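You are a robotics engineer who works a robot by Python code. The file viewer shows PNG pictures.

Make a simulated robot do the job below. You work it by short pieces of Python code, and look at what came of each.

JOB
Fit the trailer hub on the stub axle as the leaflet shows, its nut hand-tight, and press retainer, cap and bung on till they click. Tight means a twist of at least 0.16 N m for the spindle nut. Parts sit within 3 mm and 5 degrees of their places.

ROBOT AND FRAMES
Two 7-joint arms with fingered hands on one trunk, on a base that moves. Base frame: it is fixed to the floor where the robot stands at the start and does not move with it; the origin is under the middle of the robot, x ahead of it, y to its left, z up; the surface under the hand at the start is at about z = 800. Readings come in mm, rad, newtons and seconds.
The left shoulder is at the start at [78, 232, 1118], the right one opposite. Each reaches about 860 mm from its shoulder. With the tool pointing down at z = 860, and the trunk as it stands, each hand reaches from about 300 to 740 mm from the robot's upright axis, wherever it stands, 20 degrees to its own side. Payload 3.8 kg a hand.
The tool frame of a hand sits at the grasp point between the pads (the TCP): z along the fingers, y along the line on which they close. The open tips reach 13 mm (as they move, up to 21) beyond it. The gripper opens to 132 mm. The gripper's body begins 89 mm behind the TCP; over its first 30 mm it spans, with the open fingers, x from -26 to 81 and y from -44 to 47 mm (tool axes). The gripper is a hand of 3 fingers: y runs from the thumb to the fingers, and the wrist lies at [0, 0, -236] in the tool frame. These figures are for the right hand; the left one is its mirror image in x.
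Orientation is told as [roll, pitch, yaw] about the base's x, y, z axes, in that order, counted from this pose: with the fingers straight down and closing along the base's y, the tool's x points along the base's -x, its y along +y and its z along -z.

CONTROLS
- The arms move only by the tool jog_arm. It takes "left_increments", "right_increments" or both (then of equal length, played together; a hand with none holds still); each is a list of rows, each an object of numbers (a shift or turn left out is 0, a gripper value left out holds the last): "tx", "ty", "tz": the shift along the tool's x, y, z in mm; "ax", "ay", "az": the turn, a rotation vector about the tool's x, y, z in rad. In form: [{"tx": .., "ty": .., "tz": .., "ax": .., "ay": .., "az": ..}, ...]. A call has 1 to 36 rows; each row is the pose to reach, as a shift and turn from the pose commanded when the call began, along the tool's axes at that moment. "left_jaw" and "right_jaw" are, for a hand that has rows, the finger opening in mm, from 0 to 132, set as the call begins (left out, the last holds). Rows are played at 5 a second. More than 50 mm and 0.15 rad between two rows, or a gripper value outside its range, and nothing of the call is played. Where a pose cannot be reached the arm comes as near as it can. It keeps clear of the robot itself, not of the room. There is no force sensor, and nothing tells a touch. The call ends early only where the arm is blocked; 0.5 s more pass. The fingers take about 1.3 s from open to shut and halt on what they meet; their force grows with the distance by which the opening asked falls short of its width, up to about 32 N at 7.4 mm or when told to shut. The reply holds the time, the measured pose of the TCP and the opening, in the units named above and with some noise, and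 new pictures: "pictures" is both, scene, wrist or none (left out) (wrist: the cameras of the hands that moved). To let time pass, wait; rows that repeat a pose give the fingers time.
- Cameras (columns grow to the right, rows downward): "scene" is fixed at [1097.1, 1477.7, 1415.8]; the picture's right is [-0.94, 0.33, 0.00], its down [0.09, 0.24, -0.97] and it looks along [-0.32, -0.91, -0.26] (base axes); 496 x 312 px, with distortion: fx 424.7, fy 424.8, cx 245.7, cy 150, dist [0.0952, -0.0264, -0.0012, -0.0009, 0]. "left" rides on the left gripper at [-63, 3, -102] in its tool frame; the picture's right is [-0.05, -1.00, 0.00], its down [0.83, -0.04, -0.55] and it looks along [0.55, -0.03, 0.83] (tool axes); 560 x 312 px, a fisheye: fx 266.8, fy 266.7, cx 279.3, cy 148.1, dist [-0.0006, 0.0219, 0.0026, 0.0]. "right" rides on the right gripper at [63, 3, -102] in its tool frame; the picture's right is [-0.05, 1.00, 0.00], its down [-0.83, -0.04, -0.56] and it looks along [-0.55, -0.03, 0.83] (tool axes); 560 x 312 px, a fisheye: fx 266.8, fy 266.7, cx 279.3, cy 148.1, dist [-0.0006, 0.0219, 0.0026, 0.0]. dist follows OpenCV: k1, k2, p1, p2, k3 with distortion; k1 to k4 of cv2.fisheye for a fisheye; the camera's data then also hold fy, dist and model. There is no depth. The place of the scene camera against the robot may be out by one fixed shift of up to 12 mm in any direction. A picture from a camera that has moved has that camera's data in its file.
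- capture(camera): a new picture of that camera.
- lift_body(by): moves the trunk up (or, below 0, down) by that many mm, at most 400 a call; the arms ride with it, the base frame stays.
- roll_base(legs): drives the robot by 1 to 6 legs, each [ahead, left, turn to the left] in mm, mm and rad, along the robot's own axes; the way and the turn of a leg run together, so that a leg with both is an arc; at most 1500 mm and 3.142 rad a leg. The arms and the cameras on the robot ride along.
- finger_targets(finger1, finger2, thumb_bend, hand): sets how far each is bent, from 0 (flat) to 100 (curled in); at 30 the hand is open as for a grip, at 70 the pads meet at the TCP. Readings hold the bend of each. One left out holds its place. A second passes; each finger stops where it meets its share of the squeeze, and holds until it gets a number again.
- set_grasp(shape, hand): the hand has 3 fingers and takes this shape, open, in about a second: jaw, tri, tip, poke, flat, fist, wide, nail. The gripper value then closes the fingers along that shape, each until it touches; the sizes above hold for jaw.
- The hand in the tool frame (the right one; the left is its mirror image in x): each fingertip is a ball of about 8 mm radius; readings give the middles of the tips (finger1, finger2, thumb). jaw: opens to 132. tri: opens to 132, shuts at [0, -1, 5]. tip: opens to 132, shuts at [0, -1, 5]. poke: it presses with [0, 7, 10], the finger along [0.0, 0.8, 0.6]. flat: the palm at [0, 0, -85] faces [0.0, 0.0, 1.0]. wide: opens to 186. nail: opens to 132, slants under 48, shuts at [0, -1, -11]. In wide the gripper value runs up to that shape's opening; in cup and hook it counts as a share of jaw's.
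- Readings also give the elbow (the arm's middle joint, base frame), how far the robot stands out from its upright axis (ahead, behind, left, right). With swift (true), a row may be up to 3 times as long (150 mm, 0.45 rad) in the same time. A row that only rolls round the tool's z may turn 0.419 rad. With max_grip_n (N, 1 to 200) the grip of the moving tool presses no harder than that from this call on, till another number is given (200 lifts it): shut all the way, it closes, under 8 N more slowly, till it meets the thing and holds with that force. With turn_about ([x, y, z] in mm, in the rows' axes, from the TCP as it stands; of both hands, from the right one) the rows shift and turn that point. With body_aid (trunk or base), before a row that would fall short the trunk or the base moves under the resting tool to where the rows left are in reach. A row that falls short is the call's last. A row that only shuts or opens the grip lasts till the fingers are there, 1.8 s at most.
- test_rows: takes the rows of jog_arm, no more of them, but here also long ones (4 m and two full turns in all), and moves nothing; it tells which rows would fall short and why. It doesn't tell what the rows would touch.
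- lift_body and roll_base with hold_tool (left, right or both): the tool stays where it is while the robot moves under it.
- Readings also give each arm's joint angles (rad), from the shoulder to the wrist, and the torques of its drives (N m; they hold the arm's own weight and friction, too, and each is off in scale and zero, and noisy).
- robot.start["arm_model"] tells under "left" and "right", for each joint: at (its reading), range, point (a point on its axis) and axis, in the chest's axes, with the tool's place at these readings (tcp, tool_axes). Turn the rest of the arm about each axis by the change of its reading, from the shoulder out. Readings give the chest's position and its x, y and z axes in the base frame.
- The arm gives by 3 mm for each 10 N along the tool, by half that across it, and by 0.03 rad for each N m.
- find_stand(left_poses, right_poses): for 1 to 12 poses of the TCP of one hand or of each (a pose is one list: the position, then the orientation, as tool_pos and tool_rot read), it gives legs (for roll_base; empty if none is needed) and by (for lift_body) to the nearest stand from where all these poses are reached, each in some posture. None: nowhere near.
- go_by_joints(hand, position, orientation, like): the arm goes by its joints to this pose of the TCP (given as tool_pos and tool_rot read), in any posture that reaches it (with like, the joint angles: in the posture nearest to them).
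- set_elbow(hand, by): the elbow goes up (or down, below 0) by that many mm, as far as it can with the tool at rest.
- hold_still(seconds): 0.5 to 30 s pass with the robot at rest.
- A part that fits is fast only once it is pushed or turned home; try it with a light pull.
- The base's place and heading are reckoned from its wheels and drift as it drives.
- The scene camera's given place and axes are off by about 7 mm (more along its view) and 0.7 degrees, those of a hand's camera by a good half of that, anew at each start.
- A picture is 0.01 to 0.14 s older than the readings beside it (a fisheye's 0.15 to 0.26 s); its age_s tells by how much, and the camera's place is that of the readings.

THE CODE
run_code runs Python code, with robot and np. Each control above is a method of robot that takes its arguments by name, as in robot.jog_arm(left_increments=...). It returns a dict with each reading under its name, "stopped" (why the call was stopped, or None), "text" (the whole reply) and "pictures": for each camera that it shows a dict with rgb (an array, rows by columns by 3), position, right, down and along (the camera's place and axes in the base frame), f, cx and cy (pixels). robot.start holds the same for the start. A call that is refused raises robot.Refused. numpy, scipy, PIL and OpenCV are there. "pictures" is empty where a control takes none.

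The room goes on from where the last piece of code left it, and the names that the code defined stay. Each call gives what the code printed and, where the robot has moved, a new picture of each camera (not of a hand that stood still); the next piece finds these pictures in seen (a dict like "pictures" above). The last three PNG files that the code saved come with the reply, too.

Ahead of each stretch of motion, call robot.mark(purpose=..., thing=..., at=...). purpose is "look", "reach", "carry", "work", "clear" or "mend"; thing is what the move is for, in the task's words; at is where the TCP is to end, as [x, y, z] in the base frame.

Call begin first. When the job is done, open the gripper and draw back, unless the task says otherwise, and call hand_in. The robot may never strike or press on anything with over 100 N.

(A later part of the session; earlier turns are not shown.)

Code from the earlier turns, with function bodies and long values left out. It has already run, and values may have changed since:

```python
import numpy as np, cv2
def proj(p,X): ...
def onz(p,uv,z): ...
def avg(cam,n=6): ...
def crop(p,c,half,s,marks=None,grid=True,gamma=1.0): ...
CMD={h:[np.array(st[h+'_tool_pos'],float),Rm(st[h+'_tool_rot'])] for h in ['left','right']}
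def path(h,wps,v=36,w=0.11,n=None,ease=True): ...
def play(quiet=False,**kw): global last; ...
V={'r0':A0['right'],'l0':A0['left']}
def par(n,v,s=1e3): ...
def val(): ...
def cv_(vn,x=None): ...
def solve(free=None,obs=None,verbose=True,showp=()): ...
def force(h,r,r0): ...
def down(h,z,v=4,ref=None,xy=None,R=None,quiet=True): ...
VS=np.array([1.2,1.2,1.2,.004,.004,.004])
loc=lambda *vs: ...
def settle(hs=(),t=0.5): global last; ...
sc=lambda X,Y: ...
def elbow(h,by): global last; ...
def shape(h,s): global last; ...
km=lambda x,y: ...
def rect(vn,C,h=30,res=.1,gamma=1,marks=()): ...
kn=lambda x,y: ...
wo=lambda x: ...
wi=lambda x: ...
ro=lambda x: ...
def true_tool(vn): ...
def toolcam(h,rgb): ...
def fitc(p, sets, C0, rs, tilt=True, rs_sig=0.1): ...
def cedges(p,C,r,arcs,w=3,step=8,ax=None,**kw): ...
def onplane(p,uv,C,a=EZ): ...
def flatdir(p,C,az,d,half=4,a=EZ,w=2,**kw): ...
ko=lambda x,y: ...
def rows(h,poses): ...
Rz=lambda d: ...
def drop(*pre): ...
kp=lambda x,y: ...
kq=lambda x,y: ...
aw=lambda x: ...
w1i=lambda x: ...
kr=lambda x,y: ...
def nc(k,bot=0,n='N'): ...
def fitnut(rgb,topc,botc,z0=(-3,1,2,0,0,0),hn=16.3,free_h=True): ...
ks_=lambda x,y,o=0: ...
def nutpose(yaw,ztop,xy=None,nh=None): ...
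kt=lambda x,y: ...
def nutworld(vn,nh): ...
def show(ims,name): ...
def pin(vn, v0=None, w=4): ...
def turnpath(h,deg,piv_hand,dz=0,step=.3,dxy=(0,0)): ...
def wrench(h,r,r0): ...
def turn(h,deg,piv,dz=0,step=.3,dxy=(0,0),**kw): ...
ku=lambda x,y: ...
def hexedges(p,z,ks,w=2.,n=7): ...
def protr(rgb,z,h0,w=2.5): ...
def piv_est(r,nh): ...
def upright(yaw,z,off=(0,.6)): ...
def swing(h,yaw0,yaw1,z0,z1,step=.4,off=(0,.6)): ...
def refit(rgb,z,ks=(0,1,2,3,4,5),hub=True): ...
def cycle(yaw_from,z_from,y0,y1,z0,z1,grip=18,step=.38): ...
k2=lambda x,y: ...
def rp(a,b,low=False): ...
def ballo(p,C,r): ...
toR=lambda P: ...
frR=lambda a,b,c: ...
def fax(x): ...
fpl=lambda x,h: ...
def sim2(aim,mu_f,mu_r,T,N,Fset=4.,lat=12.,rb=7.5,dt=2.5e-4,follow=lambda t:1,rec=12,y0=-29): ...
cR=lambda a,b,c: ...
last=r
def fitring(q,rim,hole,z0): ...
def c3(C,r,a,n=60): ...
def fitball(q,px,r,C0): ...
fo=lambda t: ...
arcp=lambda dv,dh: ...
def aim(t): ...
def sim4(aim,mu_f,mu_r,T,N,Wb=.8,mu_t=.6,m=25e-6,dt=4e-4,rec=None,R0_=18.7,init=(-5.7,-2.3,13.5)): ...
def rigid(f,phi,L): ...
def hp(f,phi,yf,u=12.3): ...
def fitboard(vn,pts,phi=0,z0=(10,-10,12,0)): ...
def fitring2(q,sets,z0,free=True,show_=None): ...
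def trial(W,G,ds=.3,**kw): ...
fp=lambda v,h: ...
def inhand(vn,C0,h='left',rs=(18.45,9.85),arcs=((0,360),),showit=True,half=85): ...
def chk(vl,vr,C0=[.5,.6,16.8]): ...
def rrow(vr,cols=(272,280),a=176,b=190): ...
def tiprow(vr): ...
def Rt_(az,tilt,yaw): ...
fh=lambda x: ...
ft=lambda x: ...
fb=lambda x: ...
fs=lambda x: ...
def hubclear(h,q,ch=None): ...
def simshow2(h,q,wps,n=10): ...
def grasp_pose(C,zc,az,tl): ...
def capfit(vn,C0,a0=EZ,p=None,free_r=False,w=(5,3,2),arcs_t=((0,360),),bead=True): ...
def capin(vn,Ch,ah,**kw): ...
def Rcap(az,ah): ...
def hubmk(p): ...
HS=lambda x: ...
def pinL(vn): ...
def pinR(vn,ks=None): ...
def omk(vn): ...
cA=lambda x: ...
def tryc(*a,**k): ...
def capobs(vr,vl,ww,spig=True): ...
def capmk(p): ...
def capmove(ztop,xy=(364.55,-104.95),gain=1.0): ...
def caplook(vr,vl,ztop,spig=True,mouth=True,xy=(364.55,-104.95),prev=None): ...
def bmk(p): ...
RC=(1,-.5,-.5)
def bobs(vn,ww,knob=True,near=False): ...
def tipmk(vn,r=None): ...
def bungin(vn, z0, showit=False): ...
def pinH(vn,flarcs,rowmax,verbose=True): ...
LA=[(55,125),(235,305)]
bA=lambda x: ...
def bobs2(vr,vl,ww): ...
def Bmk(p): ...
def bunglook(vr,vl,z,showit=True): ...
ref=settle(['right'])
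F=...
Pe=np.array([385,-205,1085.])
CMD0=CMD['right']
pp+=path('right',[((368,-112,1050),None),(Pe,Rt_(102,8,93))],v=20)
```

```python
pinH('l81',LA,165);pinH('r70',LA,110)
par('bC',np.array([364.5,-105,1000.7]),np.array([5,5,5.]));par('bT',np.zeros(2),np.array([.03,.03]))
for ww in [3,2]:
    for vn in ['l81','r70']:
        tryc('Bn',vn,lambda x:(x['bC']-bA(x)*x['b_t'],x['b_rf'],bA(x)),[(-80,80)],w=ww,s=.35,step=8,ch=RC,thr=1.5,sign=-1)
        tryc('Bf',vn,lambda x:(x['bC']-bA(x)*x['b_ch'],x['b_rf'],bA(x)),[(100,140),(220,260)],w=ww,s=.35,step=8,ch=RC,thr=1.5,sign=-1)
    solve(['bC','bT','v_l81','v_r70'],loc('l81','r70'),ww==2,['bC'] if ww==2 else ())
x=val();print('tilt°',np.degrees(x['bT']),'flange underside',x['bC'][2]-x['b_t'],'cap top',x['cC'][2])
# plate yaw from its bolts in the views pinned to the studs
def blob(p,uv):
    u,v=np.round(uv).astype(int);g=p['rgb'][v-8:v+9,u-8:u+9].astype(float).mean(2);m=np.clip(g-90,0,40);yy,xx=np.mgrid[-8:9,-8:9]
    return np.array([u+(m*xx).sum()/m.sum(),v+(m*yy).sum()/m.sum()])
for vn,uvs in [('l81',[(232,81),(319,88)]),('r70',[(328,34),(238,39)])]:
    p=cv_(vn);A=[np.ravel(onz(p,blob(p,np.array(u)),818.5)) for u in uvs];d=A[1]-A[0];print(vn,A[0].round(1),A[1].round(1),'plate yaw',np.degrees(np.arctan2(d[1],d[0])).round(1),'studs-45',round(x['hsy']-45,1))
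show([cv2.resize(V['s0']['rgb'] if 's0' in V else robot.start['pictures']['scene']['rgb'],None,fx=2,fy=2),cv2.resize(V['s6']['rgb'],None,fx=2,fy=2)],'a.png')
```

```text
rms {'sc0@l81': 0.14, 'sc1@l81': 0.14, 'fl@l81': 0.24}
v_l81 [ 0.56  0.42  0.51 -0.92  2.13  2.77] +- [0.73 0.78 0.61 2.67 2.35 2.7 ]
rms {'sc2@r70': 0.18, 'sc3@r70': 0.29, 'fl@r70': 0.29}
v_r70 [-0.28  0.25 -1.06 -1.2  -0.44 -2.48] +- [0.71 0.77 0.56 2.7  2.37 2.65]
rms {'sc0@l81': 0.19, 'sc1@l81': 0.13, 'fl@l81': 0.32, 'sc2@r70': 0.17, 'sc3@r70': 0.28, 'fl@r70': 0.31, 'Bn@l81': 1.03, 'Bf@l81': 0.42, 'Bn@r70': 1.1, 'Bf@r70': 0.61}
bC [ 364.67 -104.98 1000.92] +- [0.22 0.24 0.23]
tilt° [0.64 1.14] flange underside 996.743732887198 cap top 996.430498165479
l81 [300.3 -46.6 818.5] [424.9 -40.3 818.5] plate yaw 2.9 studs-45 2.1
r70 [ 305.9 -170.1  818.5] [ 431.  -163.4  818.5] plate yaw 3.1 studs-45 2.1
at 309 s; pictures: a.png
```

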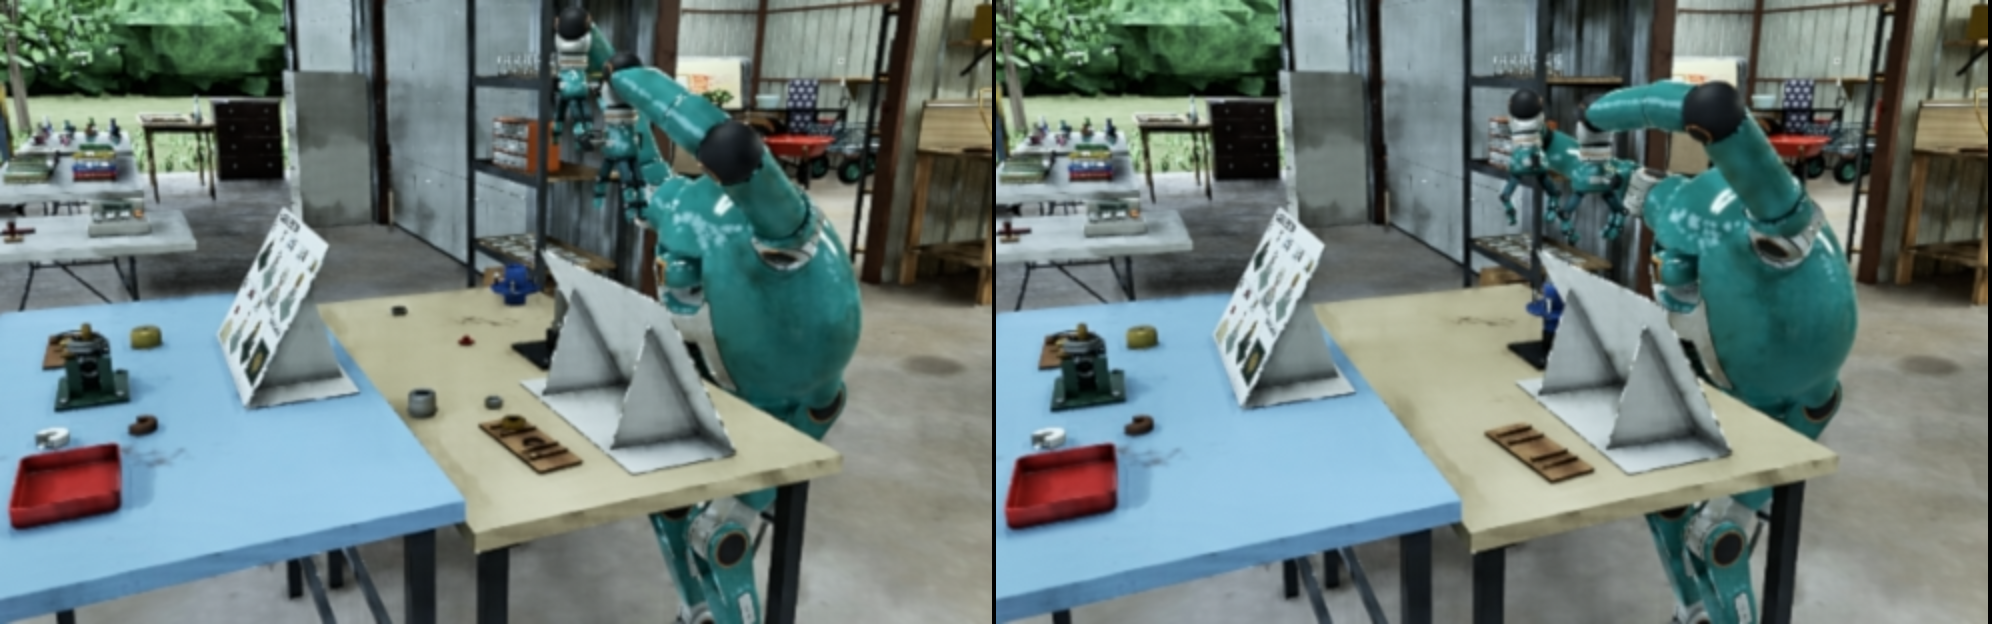

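Request:
hand_in()

```text
Handed in.
```

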